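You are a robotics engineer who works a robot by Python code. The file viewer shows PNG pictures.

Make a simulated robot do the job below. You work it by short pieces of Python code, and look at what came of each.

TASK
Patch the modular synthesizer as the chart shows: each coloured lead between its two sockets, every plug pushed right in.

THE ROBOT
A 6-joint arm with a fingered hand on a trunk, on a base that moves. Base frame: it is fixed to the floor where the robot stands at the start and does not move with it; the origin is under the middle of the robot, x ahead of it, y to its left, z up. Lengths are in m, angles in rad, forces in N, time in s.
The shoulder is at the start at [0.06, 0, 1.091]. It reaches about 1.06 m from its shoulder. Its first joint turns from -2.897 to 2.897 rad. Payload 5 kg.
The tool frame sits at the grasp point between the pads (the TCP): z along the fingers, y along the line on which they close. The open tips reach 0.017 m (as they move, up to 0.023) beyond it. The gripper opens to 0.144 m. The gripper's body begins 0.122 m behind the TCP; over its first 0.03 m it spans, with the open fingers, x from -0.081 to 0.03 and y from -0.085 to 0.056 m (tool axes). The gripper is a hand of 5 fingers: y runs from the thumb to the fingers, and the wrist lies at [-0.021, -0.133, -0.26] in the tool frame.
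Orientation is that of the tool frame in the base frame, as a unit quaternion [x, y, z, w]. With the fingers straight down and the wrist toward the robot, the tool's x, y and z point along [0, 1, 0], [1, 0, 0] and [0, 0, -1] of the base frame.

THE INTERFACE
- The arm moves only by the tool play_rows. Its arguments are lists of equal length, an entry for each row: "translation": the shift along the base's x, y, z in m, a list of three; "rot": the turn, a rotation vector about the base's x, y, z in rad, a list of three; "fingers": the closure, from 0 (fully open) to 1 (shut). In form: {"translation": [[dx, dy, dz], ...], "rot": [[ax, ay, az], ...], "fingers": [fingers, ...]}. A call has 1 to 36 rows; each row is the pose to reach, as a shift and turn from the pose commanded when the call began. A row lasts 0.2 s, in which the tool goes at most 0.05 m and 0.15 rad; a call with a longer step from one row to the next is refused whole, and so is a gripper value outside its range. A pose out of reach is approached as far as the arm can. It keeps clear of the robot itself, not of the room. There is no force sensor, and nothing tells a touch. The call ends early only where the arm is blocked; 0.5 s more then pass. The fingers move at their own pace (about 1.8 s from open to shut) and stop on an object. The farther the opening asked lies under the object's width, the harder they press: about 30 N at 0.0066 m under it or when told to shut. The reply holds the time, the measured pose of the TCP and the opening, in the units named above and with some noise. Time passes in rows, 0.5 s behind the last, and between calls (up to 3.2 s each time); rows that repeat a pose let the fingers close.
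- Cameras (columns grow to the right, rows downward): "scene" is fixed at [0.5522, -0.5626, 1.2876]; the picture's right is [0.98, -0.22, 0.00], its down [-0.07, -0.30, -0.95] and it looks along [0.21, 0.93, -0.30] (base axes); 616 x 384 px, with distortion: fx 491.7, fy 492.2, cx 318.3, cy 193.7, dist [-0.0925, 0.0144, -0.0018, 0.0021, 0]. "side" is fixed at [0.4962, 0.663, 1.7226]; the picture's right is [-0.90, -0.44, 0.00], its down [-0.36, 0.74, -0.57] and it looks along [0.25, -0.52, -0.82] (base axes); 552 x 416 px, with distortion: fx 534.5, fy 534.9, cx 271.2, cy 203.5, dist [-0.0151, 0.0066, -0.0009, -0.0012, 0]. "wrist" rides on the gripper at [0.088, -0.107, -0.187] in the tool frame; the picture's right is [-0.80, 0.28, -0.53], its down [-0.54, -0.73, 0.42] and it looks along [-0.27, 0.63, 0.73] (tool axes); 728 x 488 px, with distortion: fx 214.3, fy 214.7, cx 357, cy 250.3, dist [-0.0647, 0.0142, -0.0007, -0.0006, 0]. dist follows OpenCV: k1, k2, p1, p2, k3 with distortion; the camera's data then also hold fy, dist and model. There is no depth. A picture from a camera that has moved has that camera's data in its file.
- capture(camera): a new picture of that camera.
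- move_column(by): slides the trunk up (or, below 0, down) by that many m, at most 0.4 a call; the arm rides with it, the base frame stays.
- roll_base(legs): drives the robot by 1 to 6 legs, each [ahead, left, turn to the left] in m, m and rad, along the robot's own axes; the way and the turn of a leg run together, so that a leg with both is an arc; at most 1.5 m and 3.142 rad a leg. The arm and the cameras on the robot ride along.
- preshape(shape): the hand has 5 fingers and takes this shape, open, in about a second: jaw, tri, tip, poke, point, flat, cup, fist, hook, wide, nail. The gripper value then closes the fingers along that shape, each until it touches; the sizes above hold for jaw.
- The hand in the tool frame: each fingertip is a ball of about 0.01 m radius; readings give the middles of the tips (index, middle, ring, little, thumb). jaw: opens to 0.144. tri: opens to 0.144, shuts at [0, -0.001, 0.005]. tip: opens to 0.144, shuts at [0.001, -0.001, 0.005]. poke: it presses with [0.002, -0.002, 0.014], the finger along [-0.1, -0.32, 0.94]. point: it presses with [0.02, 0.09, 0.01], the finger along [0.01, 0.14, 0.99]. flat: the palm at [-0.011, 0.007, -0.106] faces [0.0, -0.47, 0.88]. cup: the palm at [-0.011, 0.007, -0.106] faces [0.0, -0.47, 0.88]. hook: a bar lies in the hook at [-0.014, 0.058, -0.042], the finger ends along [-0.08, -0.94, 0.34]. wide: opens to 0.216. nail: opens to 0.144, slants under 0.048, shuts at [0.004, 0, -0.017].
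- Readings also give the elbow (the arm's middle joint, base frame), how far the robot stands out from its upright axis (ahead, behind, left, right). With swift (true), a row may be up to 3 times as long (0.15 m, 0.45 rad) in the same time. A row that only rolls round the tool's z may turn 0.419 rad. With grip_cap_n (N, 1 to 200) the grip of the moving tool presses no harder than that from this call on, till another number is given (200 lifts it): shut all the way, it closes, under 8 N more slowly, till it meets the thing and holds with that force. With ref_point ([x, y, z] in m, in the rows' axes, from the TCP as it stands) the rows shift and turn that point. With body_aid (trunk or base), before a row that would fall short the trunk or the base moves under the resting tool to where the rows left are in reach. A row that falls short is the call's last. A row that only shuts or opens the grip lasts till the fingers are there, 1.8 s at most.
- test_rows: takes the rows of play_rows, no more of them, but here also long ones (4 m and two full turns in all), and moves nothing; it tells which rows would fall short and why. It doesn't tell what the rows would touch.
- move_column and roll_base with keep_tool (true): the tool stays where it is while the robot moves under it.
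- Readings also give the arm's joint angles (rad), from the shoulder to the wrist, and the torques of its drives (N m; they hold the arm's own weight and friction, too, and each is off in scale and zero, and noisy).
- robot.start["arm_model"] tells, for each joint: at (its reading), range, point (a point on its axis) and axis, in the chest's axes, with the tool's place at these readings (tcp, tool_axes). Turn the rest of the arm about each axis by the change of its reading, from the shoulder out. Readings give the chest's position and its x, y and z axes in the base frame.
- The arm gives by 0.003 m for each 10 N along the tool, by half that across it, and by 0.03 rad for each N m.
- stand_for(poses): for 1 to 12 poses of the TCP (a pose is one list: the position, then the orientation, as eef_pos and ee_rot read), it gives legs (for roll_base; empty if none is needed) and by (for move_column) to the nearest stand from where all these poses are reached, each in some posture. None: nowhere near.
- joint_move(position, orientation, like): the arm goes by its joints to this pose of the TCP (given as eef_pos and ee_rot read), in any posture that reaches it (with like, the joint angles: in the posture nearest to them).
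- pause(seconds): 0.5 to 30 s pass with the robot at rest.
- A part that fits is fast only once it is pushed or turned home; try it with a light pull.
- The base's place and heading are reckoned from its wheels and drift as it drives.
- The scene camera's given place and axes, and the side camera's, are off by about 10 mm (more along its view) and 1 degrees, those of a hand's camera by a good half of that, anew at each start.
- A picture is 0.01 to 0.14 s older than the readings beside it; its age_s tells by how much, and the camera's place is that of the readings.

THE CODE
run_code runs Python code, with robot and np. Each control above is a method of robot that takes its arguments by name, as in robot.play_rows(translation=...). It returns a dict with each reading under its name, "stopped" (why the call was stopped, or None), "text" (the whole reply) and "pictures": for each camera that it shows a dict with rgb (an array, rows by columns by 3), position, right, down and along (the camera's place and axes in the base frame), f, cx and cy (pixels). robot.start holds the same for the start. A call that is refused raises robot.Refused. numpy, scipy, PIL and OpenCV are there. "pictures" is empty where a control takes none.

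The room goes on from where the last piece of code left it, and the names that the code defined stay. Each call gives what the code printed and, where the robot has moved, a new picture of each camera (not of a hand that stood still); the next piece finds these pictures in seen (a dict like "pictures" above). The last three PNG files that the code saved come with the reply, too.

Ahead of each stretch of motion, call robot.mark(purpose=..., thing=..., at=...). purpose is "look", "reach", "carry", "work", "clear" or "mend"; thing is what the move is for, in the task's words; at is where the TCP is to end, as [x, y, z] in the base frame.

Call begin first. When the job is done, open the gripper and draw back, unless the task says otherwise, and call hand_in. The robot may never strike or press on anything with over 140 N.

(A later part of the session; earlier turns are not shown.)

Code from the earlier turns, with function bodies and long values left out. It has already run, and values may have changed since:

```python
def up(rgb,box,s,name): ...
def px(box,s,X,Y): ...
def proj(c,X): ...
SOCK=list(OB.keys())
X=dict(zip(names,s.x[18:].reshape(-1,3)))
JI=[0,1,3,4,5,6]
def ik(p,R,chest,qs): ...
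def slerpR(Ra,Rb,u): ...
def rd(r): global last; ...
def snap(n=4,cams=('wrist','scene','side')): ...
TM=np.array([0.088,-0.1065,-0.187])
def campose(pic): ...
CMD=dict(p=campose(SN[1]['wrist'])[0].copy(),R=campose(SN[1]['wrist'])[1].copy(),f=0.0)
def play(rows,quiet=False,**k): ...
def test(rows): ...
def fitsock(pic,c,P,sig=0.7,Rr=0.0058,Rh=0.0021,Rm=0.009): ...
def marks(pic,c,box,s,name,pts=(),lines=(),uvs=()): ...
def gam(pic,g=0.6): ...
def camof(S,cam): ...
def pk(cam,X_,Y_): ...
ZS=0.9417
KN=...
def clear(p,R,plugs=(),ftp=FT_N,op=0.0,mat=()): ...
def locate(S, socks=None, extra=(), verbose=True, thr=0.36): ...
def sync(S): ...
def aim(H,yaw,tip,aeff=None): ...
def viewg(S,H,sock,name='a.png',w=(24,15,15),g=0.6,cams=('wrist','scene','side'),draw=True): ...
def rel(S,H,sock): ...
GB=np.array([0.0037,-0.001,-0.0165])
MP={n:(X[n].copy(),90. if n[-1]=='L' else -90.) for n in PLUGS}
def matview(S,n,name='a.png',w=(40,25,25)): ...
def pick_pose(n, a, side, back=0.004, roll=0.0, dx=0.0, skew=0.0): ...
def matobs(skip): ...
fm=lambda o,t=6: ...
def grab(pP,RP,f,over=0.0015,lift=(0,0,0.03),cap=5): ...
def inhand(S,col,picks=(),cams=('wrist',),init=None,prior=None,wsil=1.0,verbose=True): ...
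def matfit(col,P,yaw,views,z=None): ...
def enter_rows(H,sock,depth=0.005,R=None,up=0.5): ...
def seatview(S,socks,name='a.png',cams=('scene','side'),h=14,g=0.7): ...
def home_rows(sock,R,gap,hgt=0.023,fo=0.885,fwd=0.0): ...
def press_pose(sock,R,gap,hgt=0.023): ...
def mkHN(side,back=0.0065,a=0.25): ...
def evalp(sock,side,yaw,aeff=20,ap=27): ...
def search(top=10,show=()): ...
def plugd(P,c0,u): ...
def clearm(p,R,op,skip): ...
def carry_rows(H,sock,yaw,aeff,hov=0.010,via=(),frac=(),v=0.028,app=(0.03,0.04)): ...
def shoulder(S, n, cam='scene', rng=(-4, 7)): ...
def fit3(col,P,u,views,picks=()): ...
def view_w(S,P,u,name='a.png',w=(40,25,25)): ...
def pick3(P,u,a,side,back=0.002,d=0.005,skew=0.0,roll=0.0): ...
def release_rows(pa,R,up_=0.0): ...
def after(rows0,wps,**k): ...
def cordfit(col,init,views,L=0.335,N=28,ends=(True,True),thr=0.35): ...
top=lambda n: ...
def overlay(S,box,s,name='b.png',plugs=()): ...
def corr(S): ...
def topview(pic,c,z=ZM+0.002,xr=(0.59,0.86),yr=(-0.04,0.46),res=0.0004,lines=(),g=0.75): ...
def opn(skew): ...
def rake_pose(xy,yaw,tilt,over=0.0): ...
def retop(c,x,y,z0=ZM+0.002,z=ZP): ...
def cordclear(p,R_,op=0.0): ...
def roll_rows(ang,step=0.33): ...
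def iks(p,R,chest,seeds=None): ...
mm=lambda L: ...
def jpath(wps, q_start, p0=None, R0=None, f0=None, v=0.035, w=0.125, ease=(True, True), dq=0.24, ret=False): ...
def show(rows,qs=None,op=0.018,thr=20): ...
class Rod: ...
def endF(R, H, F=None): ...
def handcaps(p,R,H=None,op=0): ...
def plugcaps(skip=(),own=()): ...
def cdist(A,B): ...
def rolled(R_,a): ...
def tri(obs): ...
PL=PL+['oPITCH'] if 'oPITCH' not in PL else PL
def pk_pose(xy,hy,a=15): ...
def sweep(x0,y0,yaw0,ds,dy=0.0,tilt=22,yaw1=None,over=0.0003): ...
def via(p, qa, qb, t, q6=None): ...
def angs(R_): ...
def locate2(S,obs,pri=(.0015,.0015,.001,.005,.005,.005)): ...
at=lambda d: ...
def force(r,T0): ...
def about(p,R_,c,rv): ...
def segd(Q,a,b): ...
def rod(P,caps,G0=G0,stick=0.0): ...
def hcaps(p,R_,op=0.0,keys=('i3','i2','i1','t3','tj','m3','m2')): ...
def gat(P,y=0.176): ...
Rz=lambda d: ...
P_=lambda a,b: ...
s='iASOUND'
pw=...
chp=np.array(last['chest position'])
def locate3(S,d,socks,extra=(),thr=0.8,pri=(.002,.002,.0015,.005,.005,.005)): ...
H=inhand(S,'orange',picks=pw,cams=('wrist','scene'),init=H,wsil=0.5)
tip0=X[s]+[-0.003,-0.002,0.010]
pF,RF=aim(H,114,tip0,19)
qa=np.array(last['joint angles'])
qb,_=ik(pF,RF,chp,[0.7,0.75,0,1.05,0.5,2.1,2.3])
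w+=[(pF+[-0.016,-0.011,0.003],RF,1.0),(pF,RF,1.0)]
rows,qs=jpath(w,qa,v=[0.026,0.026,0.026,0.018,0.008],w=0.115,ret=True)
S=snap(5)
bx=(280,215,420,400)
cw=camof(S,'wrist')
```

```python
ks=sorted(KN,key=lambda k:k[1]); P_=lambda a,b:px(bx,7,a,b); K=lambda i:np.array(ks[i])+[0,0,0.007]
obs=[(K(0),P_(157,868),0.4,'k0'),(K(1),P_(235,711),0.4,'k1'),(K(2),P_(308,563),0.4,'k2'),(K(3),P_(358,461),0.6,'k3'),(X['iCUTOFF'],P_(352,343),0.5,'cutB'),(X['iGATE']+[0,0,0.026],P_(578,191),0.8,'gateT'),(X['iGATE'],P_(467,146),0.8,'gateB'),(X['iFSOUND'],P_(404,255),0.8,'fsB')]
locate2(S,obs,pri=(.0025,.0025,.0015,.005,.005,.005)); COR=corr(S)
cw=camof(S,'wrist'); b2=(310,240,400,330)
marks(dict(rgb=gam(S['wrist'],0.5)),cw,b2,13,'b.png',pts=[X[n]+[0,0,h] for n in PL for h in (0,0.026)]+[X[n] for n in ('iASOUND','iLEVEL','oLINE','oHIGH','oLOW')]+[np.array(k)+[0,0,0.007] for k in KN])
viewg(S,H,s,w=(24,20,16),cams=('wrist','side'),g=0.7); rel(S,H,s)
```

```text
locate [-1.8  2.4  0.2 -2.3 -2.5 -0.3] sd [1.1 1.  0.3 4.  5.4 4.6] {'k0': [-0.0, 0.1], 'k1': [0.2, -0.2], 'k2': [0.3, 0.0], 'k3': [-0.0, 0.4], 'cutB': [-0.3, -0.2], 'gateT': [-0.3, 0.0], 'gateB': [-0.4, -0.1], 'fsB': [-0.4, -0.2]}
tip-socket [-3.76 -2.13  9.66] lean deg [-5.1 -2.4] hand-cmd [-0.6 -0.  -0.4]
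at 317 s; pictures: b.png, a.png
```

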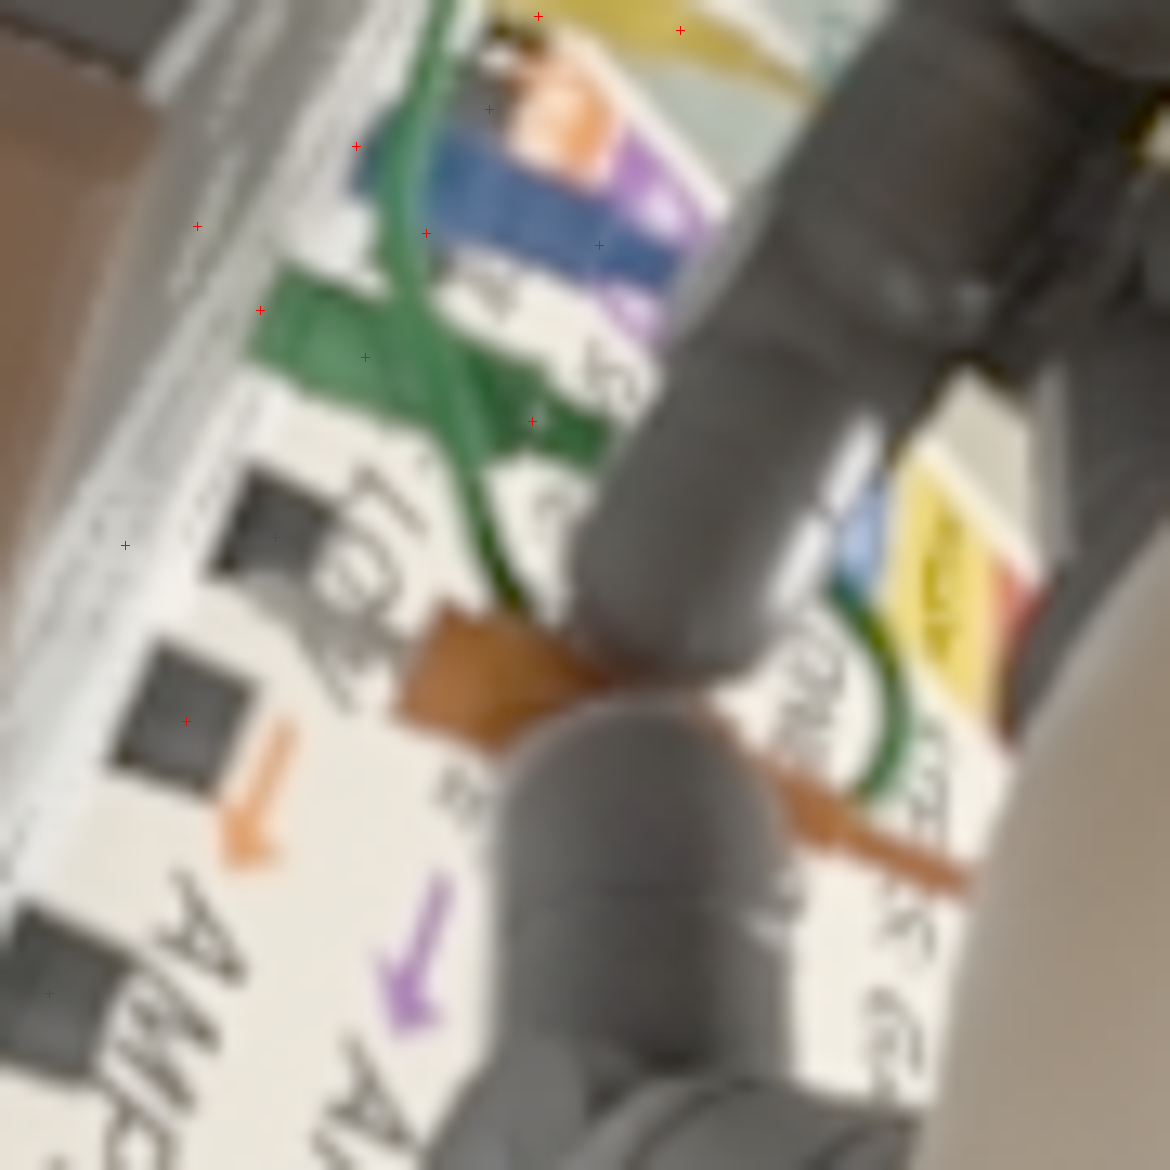

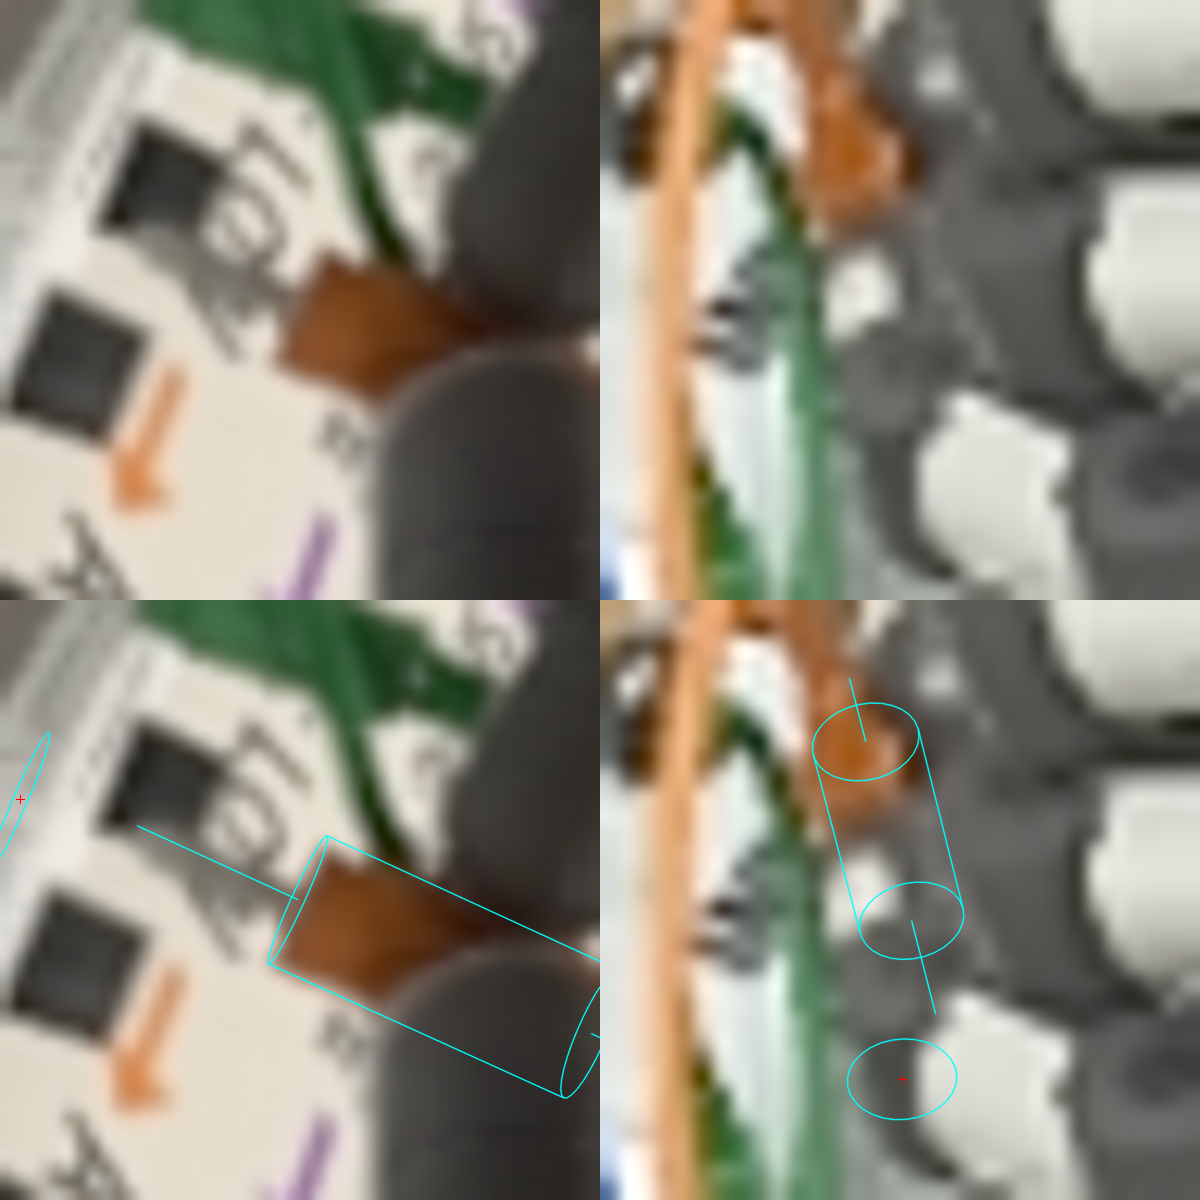

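```python
pw=[('wrist',.027,px(b2,13,243,585),0.5),('wrist',.013,px(b2,13,418,657),0.3),('wrist',-.033,px(b2,13,968,888),1.5),('side',-.013,pk('side',858,150),0.4)]
H2=inhand(S,'orange',picks=pw,cams=(),init=H,prior=np.array([.002,.001,.0015,.12,.05]))
viewg(S,H2,s,w=(24,20,16),cams=('wrist','side'),g=0.7); rel(S,H2,s)
```

```text
centre [ 7.  -1.9 -8.7] a 14.5 b -1.3 tip [33.1 -2.5 -1.9] pick res [[0.3, 0.1], [-0.1, -0.1], [-0.9, -0.7], [0.1, -0.3]]
tip-socket [-2.59 -2.13 10.08] lean deg [-3.6 -3.7] hand-cmd [-0.6 -0.  -0.4]
at 317 s; pictures: a.png
```

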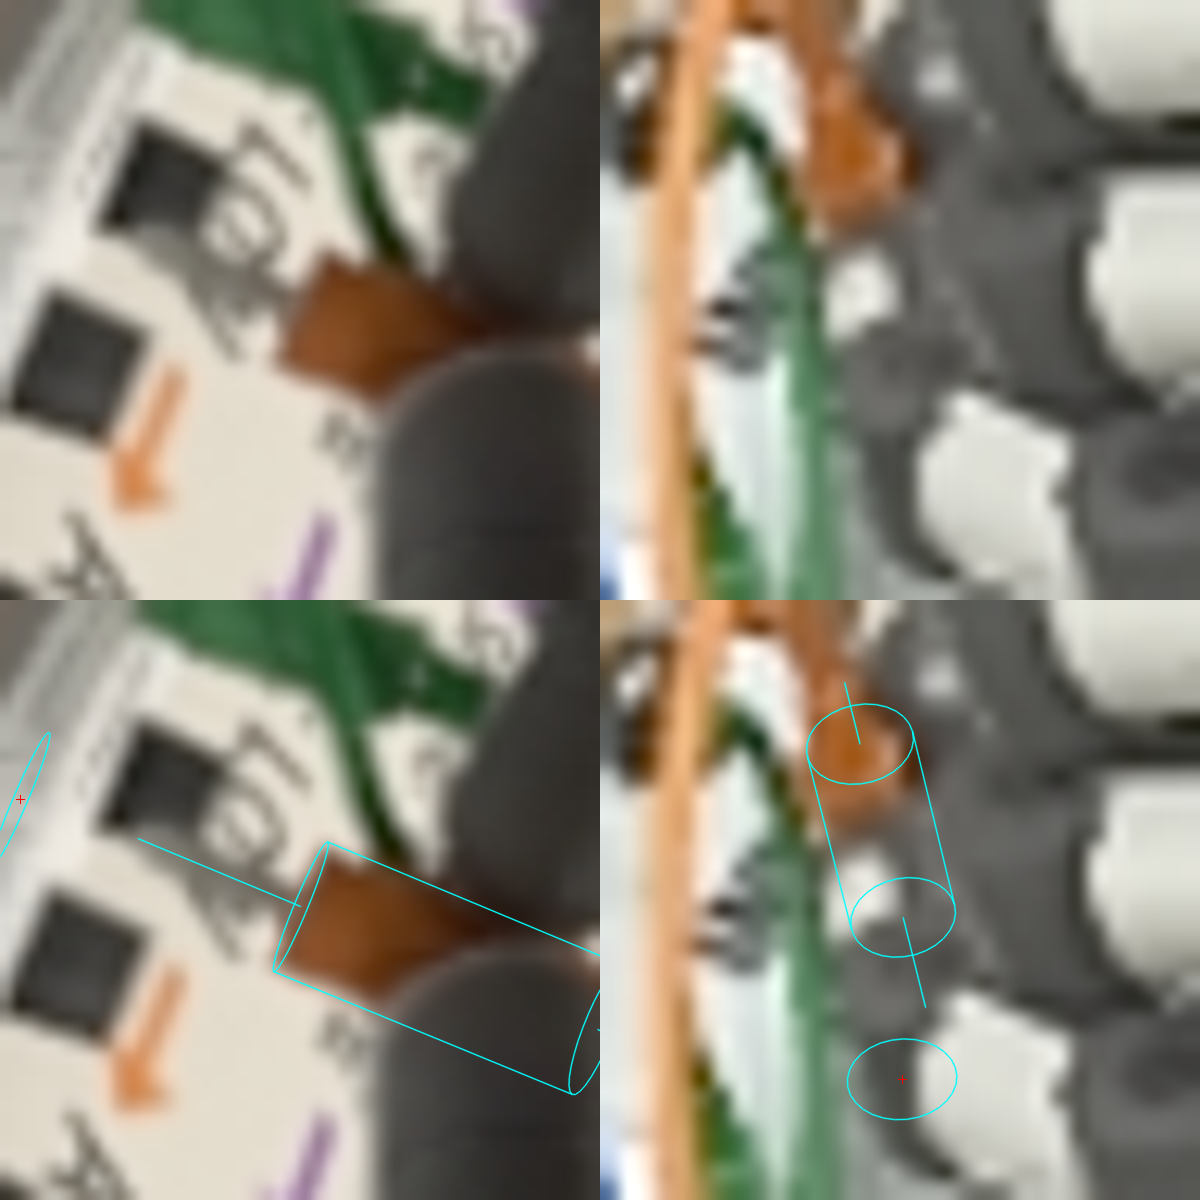

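```python
H=(0.7*H2[0]+0.3*H[0],(0.7*H2[1]+0.3*H[1])/np.linalg.norm(0.7*H2[1]+0.3*H[1])); sync(S); R=CMD['R'].copy(); T0=np.array(S['r']['joint torques'])
rows,upr=enter_rows(H,s); rows.append((upr+[0,0,-0.0075],R,1))
robot.mark(purpose='work',thing='push the orange plug into AMP: SOUND',at=(upr-[0,0,0.014]).tolist())
r=play(rows); print(force(r,T0))
S=snap(4); cw=camof(S,'wrist')
up(gam(S['wrist'],0.5),b2,13,'b.png')
```

```text
t 318.6 rows 6 pos [0.9224 0.0593 0.966 ] err mm [2.  0.4 1.1] rot err [ 0.004  0.002 -0.   ] open 0.0027 idx [ 0.0041  0.0111 -0.0161] thumb [ 0.0027 -0.0142 -0.0178] q [0.702, 0.754, 0.0, 1.049, 0.529, 2.112, 2.334] chest [0.1768, 0.2774, 0.9008]
[ 0.6891 -0.8938  5.576 ]
at 319 s; pictures: scene, wrist, side, b.png
```

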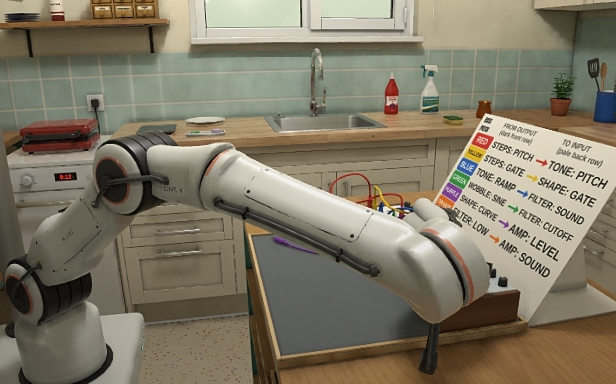

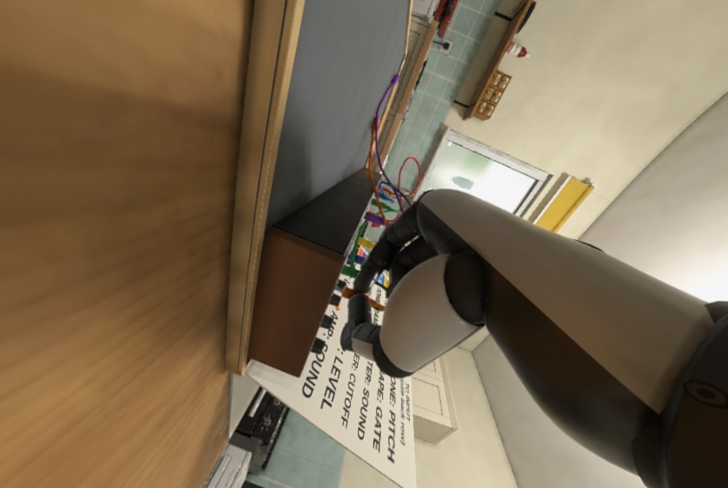

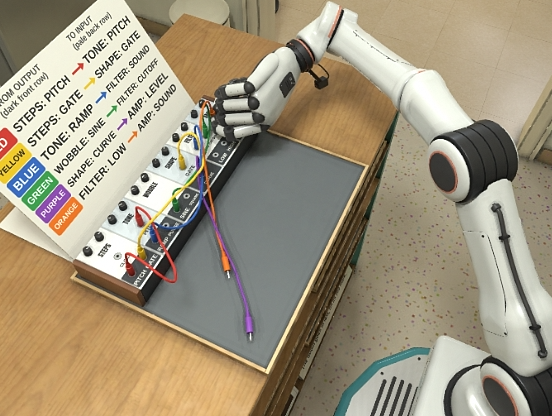

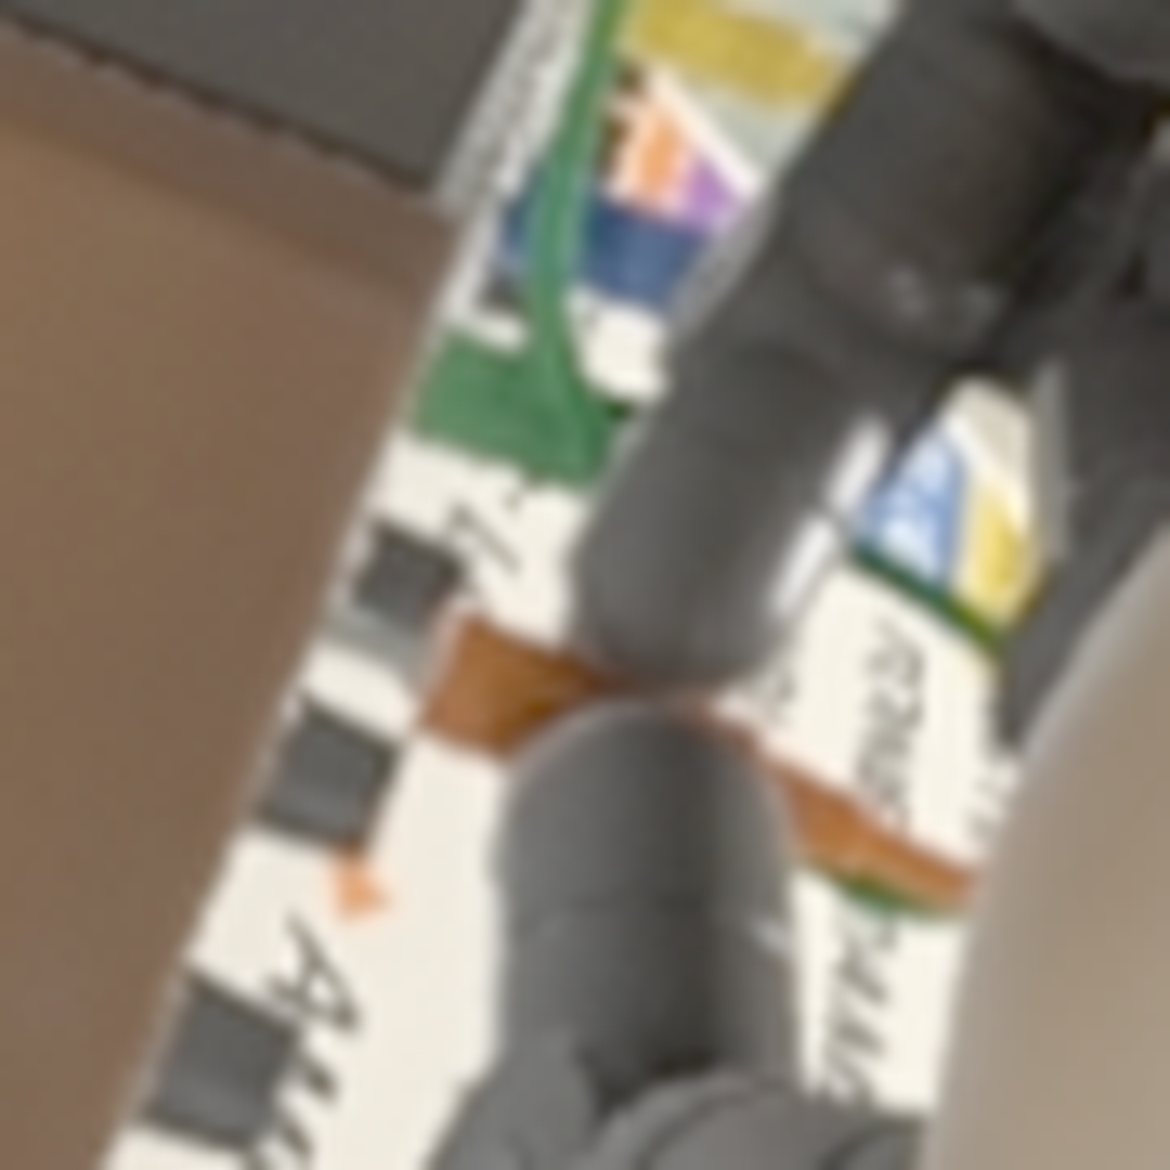

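```python
r=play([(CMD['p'],R,1.0)],grip_cap_n=21,quiet=True)
r=play([(upr+[0.0004,0,-d*1e-3],R,1.0) for d in (10,14,18,21.5,24)]); print(force(r,T0))
S=snap(4)
up(gam(S['wrist'],0.5),b2,13,'b.png')
```

```text
t 320.4 rows 5 pos [0.9211 0.0588 0.9575] err mm [ 0.3 -0.1  9.1] rot err [ 0.002 -0.001  0.   ] open 0.0025 idx [ 0.0046  0.01   -0.0158] thumb [-0.0005 -0.013  -0.0192] q [0.703, 0.761, 0.0, 1.063, 0.534, 2.101, 2.316] chest [0.175, 0.2771, 0.9005]
[-0.5753 -3.1965 17.1434]
at 321 s; pictures: scene, wrist, side, b.png
```

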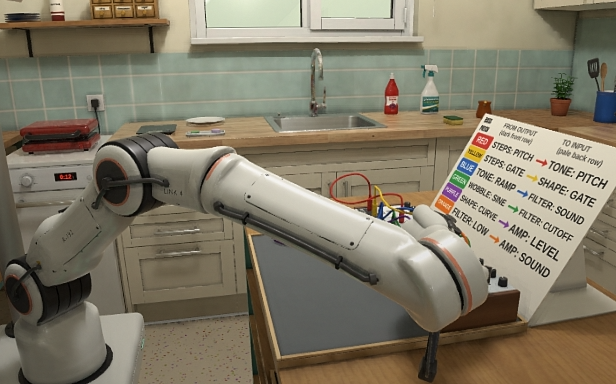

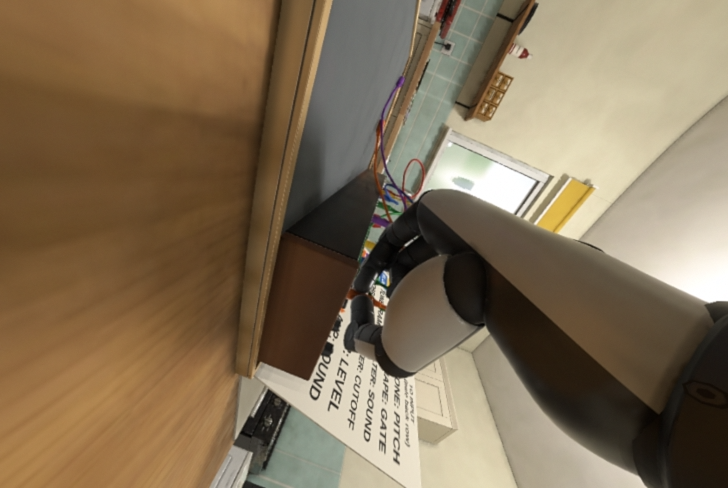

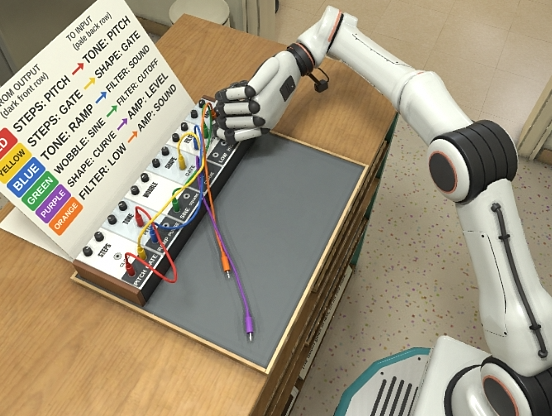

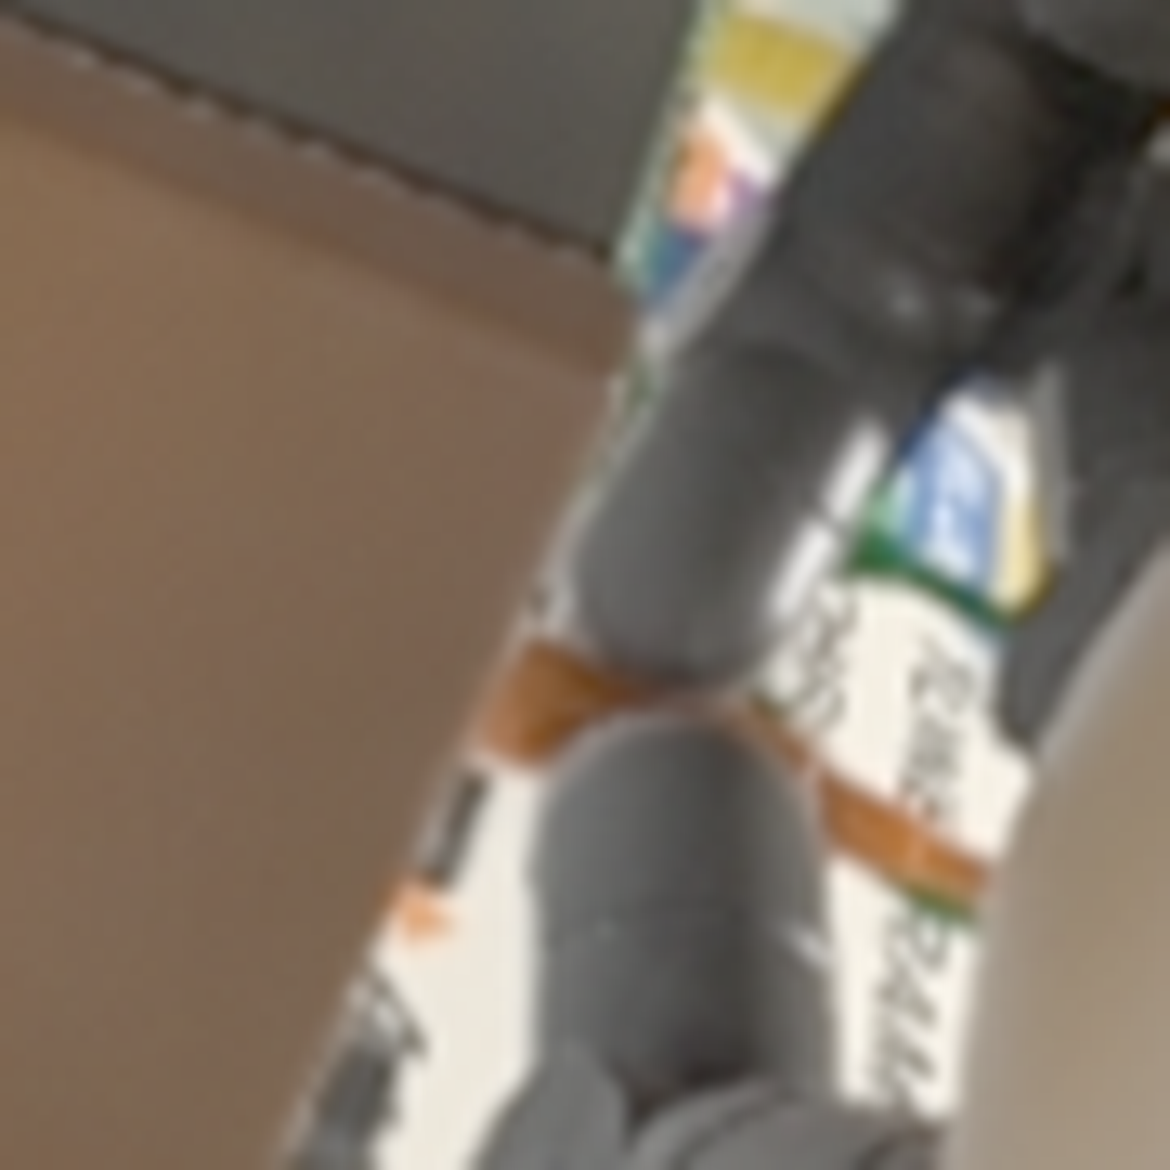

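```python
pic=S['wrist']; pic['orig']={k:np.array(pic[k]) for k in('position','right','down','along')}; pic['position']=pic['orig']['position']+COR
cw=camof(S,'wrist')
marks(dict(rgb=gam(S['wrist'],0.5)),cw,b2,13,'b.png',pts=[X[s]+[0,0,h] for h in (0,0.005,0.026,0.031,0.035,0.040)]+[X[n]+[0,0,h] for n in ('iGATE','iFSOUND','iCUTOFF') for h in (0.026,0.035)]+[np.array(k)+[0,0,0.014] for k in KN])
p,R_=campose(pic); print('GB-X',((p+R_@GB-X[s])*1e3).round(1),'plug in tool',(R_.T@(X[s]+[0,0,0.018]-p)*1e3).round(1))
seatview(S,[s,'iCUTOFF'],cams=('side',),name='a.png',h=18)
```

```text
GB-X [-6.5  0.  18.2] plug in tool [  2.   -3.7 -10.8]
at 321 s; pictures: b.png, a.png
```

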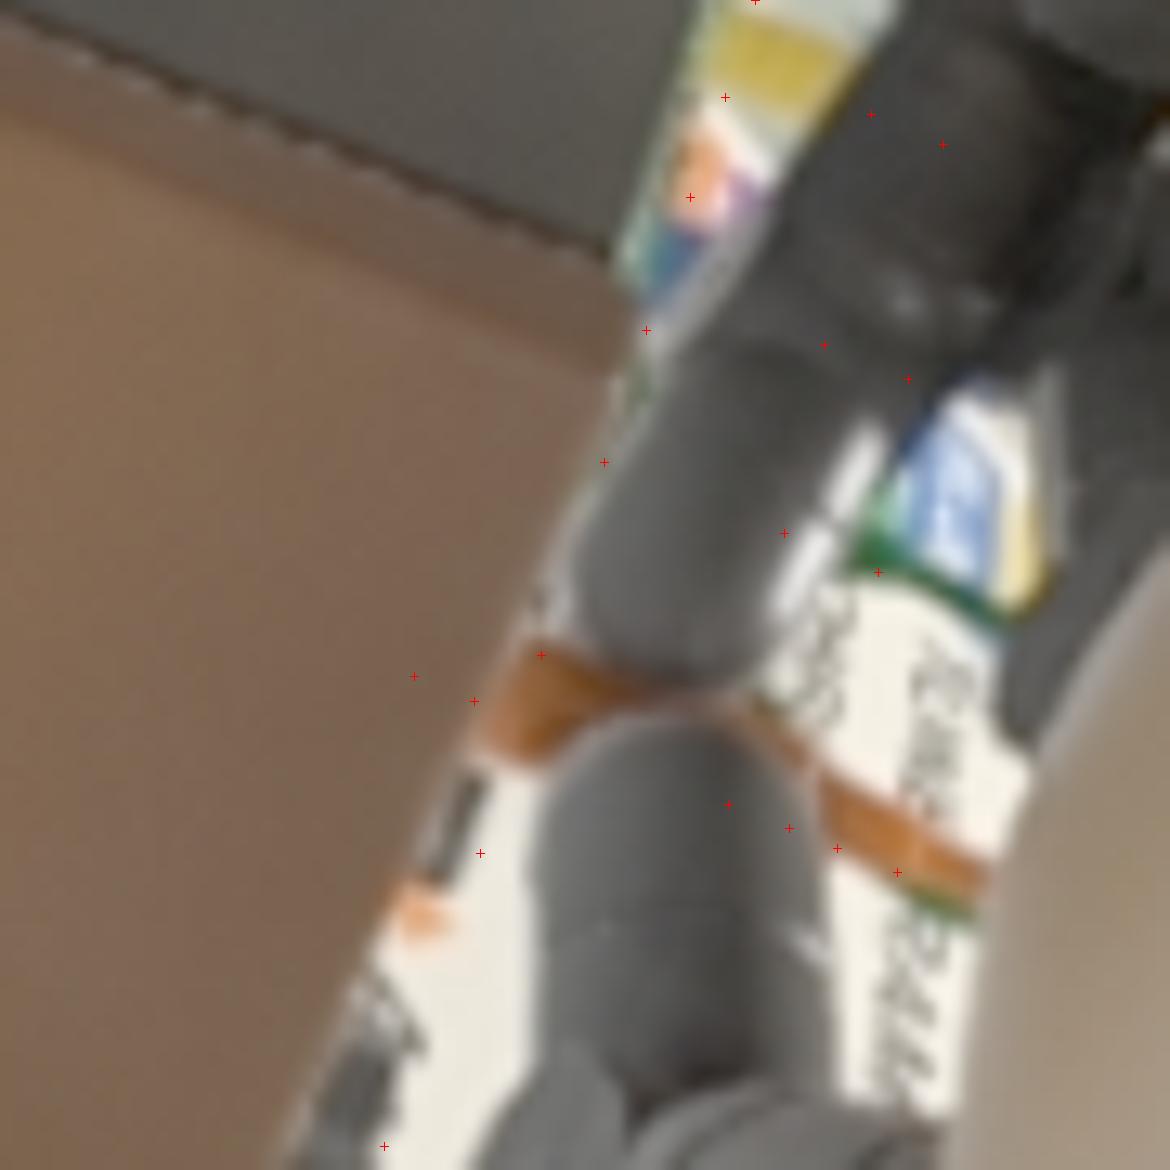

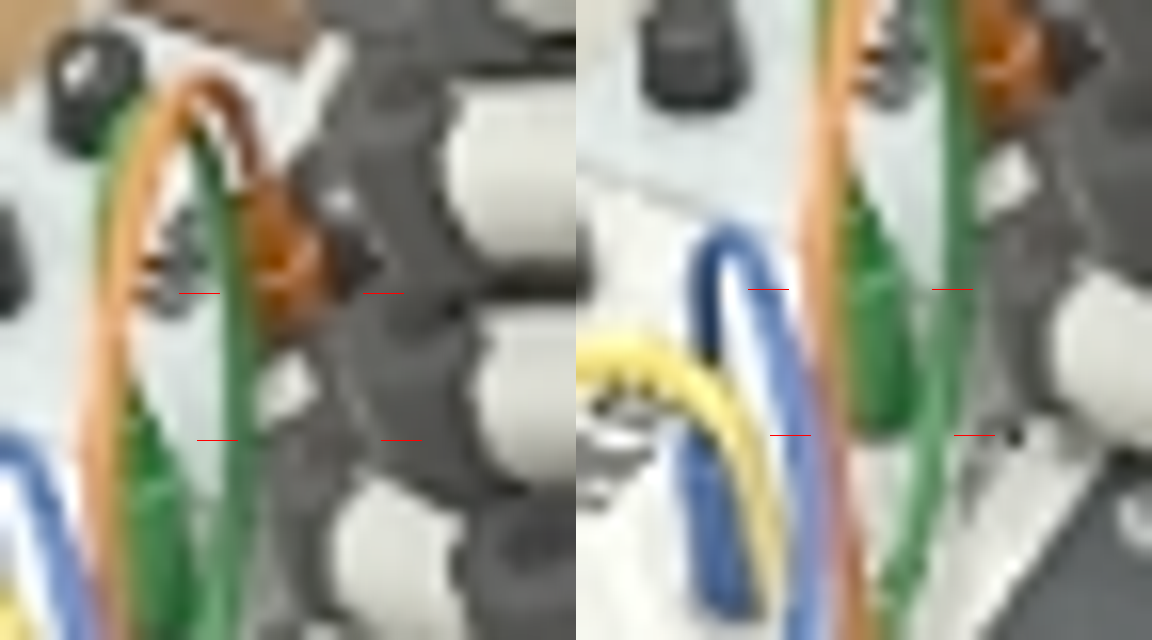

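```python
for yaw in (114,118,121):
    for ae in (21,24):
        _,R2=aim((H[0],np.array([.968,0,.25])),yaw,X[s],ae); out=[]
        for gap,op in ((0.005,0.009),(0.0,0.0)):
            p_=press_pose(s,R2,gap,0.019)-R2[:,2]*0.001; out.append({k:(float(v[0]),v[1]) for k,v in clear(p_,R2,PL,op=op).items() if v[0]<14})
        print(yaw,ae,out,ik(p_,R2,chp,last['joint angles'])[0][JI].round(2),(p_+R2@TM).round(3))
print(S['p']+COR,CMD['p'],upr)
```

```text
114 21 [{'case': (13.9, 'i2'), 'iCUTOFF': (5.3, 'i3')}, {'case': (8.9, 'i2'), 'iCUTOFF': (6.7, 'i3')}] [0.69 0.78 1.02 0.51 2.11 2.36] [ 0.78  -0.121  0.943]
114 24 [{'iCUTOFF': (5.4, 'i3')}, {'case': (9.3, 'i2'), 'iCUTOFF': (6.7, 'i3')}] [0.68 0.79 0.98 0.47 2.11 2.42] [ 0.78  -0.121  0.953]
118 21 [{'case': (13.9, 'i2'), 'iCUTOFF': (7.2, 'i3')}, {'case': (8.9, 'i2'), 'iCUTOFF': (8.6, 'i3')}] [0.69 0.85 0.89 0.43 2.24 2.31] [ 0.793 -0.13   0.943]
118 24 [{'iCUTOFF': (7.2, 'i3')}, {'case': (9.3, 'i2'), 'iCUTOFF': (8.7, 'i3')}] [0.68 0.86 0.85 0.39 2.24 2.37] [ 0.792 -0.13   0.953]
121 21 [{'case': (13.9, 'i2'), 'iCUTOFF': (8.5, 'i3')}, {'case': (8.9, 'i2'), 'iCUTOFF': (9.9, 'i3')}] [0.68 0.92 0.79 0.36 2.34 2.27] [ 0.803 -0.136  0.943]
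121 24 [{'iCUTOFF': (8.5, 'i3')}, {'case': (9.3, 'i2'), 'iCUTOFF': (9.9, 'i3')}] [0.67 0.93 0.74 0.32 2.35 2.32] [ 0.802 -0.136  0.953]
[0.9193 0.0612 0.9577] [0.9208 0.0589 0.9484] [0.9204 0.0589 0.9724]
at 321 s; pictures: none, as the robot has not moved
```

```python
pa=S['p']+COR+[0.001,-0.001,0]
_,R2=aim((H[0],np.array([.968,0,.25])),115,X[s],24); p2=press_pose(s,R2,0.005,0.019)-R2[:,2]*0.001
rows=[(pa+[0,0,-0.001],R,1.0),(pa+[0,0,0.002],R,0.93),(pa+[0,0,0.003],R,0.875)]
rows+=[(pa+[0,0,0.003]+(p2-pa-[0,0,0.003])*k,slerpR(R,R2,k),0.875) for k in (0.4,0.8,1.0)]
robot.mark(purpose='mend',thing='orange plug in AMP: SOUND, new pinch',at=p2.tolist())
r=play(rows)
S=snap(4)
marks(dict(rgb=gam(S['wrist'],0.55)),camof(S,'wrist'),bx,7,'b.png',pts=[X[n]+[0,0,h] for n in PL+[s] for h in (0,0.026)]+[np.array(k)+[0,0,0.007] for k in KN])
seatview(S,[s,'iCUTOFF'],cams=('side',),name='a.png',h=18)
```

```text
t 322.6 rows 6 pos [0.9269 0.0589 0.9609] err mm [ 1.7 -1.4 -1.9] rot err [ 0.005  0.001 -0.   ] open 0.0206 idx [ 0.0044  0.0207 -0.0158] thumb [ 0.0029 -0.0192 -0.0166] q [0.684, 0.806, 0.0, 0.93, 0.452, 2.157, 2.417] chest [0.1767, 0.2783, 0.9008]
at 323 s; pictures: scene, wrist, side, b.png, a.png
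```

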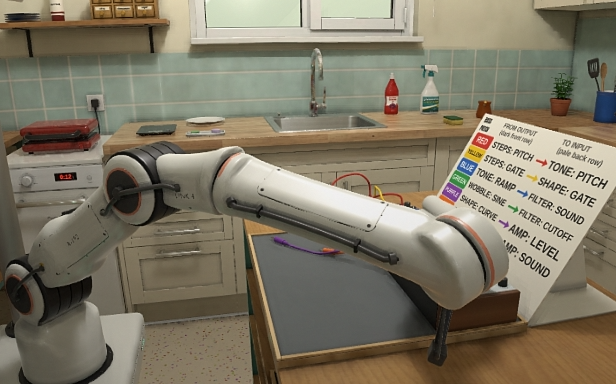

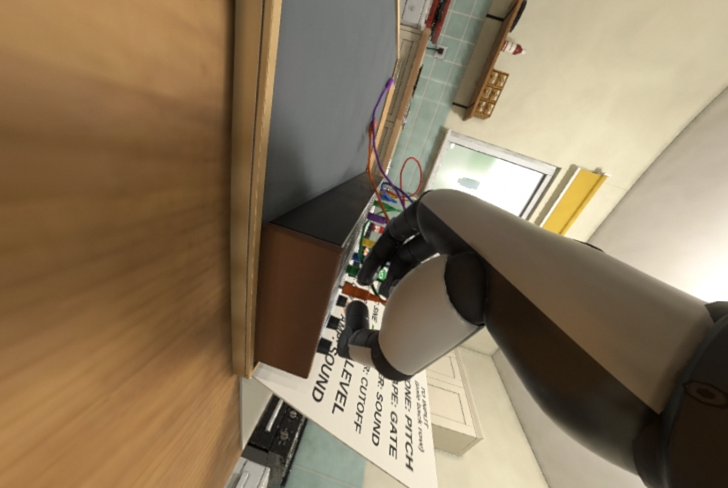

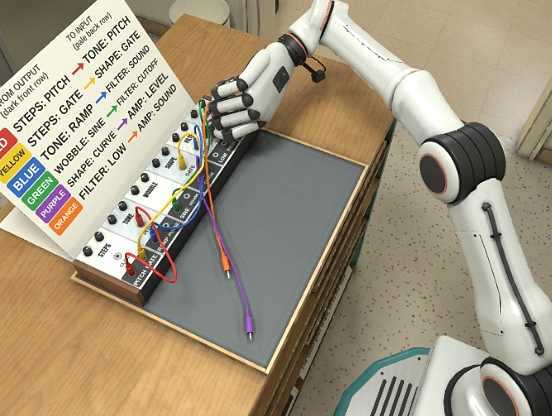

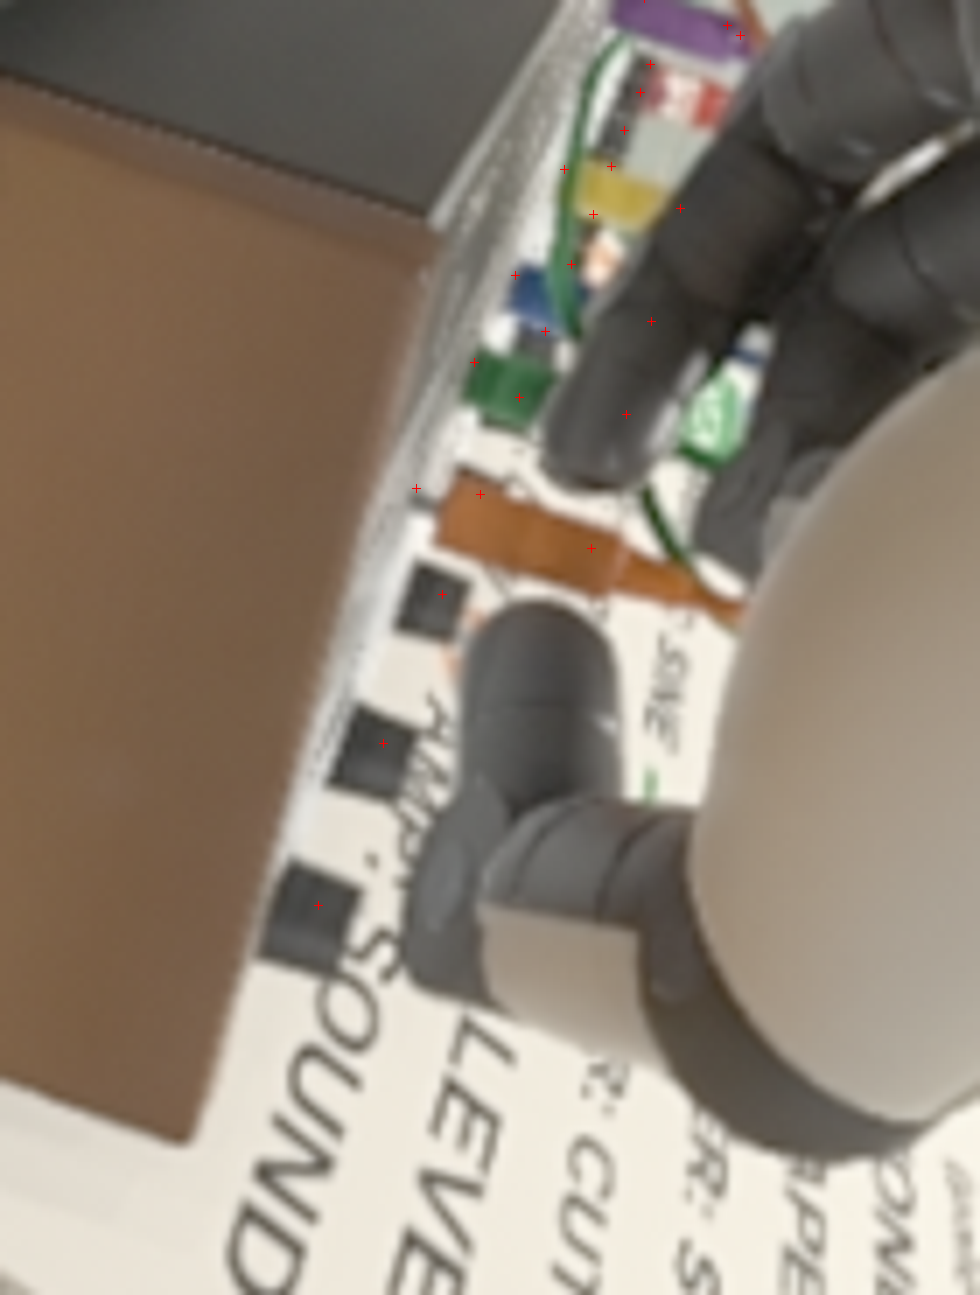

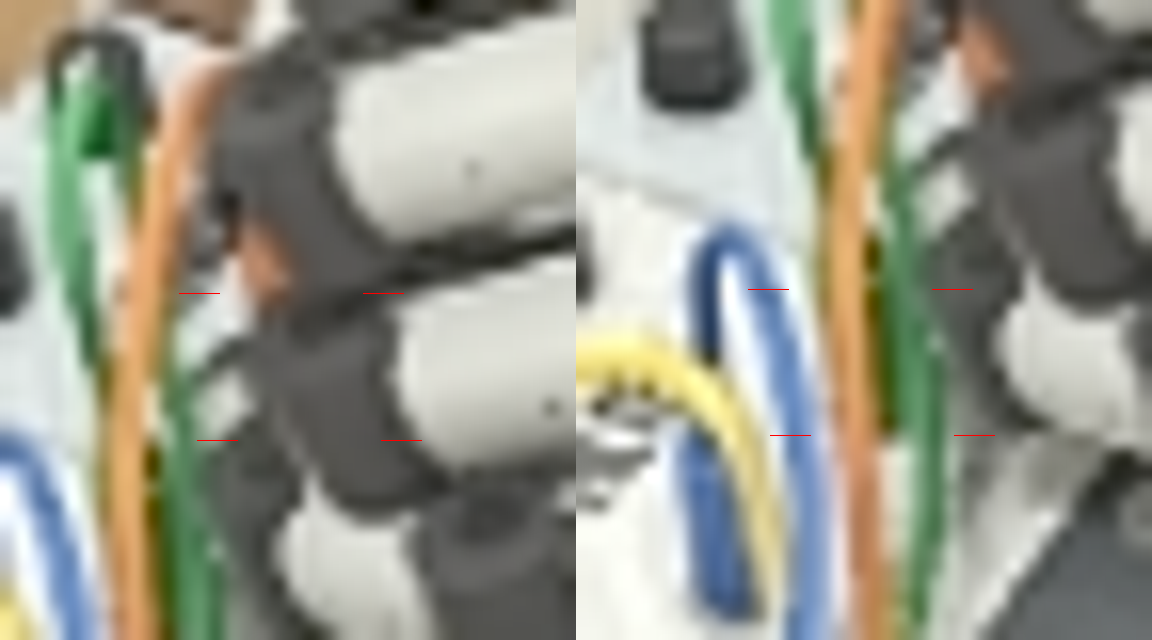

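```python
obs=[(K(0),P_(308,917),0.4,'k0'),(K(1),P_(373,753),0.4,'k1'),(K(2),P_(432,603),0.4,'k2'),(X['iCUTOFF'],P_(470,377),0.6,'cutB'),(X['iFSOUND'],P_(513,288),0.6,'fsB'),(X['oCURVE'],P_(616,5),1.0,'cvB'),(X[s],P_(409,499),0.5,'hole')]
locate2(S,obs,pri=(.0025,.0025,.0015,.005,.005,.005)); COR=corr(S)
cw=camof(S,'wrist'); print([((proj(cw,X[s]+[0,0,h])+0.5-bx[:2])*7).round() for h in (0.005,0.031)],'seen (447,508) (617,567)')
p,R_=campose(S['wrist']); print('GB-X',((p+R_@GB-X[s])*1e3).round(1),'plug in tool',(R_.T@(X[s]+[0,0,0.024]-p)*1e3).round(1))
sync(S); R=CMD['R'].copy(); pg=press_pose(s,R,0.005,0.0195)-R[:,2]*0.0005; print((pg-CMD['p'])*1e3)
robot.mark(purpose='work',thing='push the orange plug into AMP: SOUND',at=(pg-[0,0,0.005]).tolist())
r=play([(pg,R,0.875),(pg,R,0.89),(pg,R,1.0)],grip_cap_n=22)
T0=np.array(r['joint torques'])
r=play([(pg-[0,0,d*1e-3],R,1.0) for d in (3.5,7,10.5,13.5)]); print(force(r,T0))
S=snap()
up(gam(S['wrist'],0.5),b2,13,'b.png')
```

```text
locate [-2.1  0.8  0.6 -2.2 -4.2  1. ] sd [1.  1.  0.3 4.5 6.1 4.6] {'k0': [0.0, -0.0], 'k1': [0.2, 0.1], 'k2': [0.4, 0.1], 'cutB': [-0.4, -0.5], 'fsB': [-0.5, -0.4], 'cvB': [-0.3, 0.0], 'hole': [-0.1, 0.2]}
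[array([442., 512.]), array([616., 573.])] seen (447,508) (617,567)
GB-X [-0.6 -0.5 23.6] plug in tool [  3.1  -0.8 -15.9]
[0.2192 0.2725 1.0567]
t 324.3 rows 3 pos [0.9271 0.0622 0.9636] err mm [1.5 1.7 0.5] rot err [ 0.004  0.001 -0.003] open 0.0048 idx [ 0.0075  0.011  -0.0158] thumb [ 0.0031 -0.0145 -0.0181] q [0.682, 0.805, 0.0, 0.929, 0.457, 2.155, 2.424] chest [0.1767, 0.2786, 0.9008]
t 325.4 rows 4 pos [0.9266 0.0609 0.9604] err mm [ 1.   0.4 10.8] rot err [ 0.004  0.001 -0.003] open 0.0052 idx [ 0.009   0.0109 -0.0165] thumb [ 0.0012 -0.0142 -0.0184] q [0.682, 0.806, 0.0, 0.939, 0.461, 2.147, 2.417] chest [0.1758, 0.2786, 0.9005]
[-0.3264  0.1314 15.8915]
at 326 s; pictures: scene, wrist, side, b.png
```

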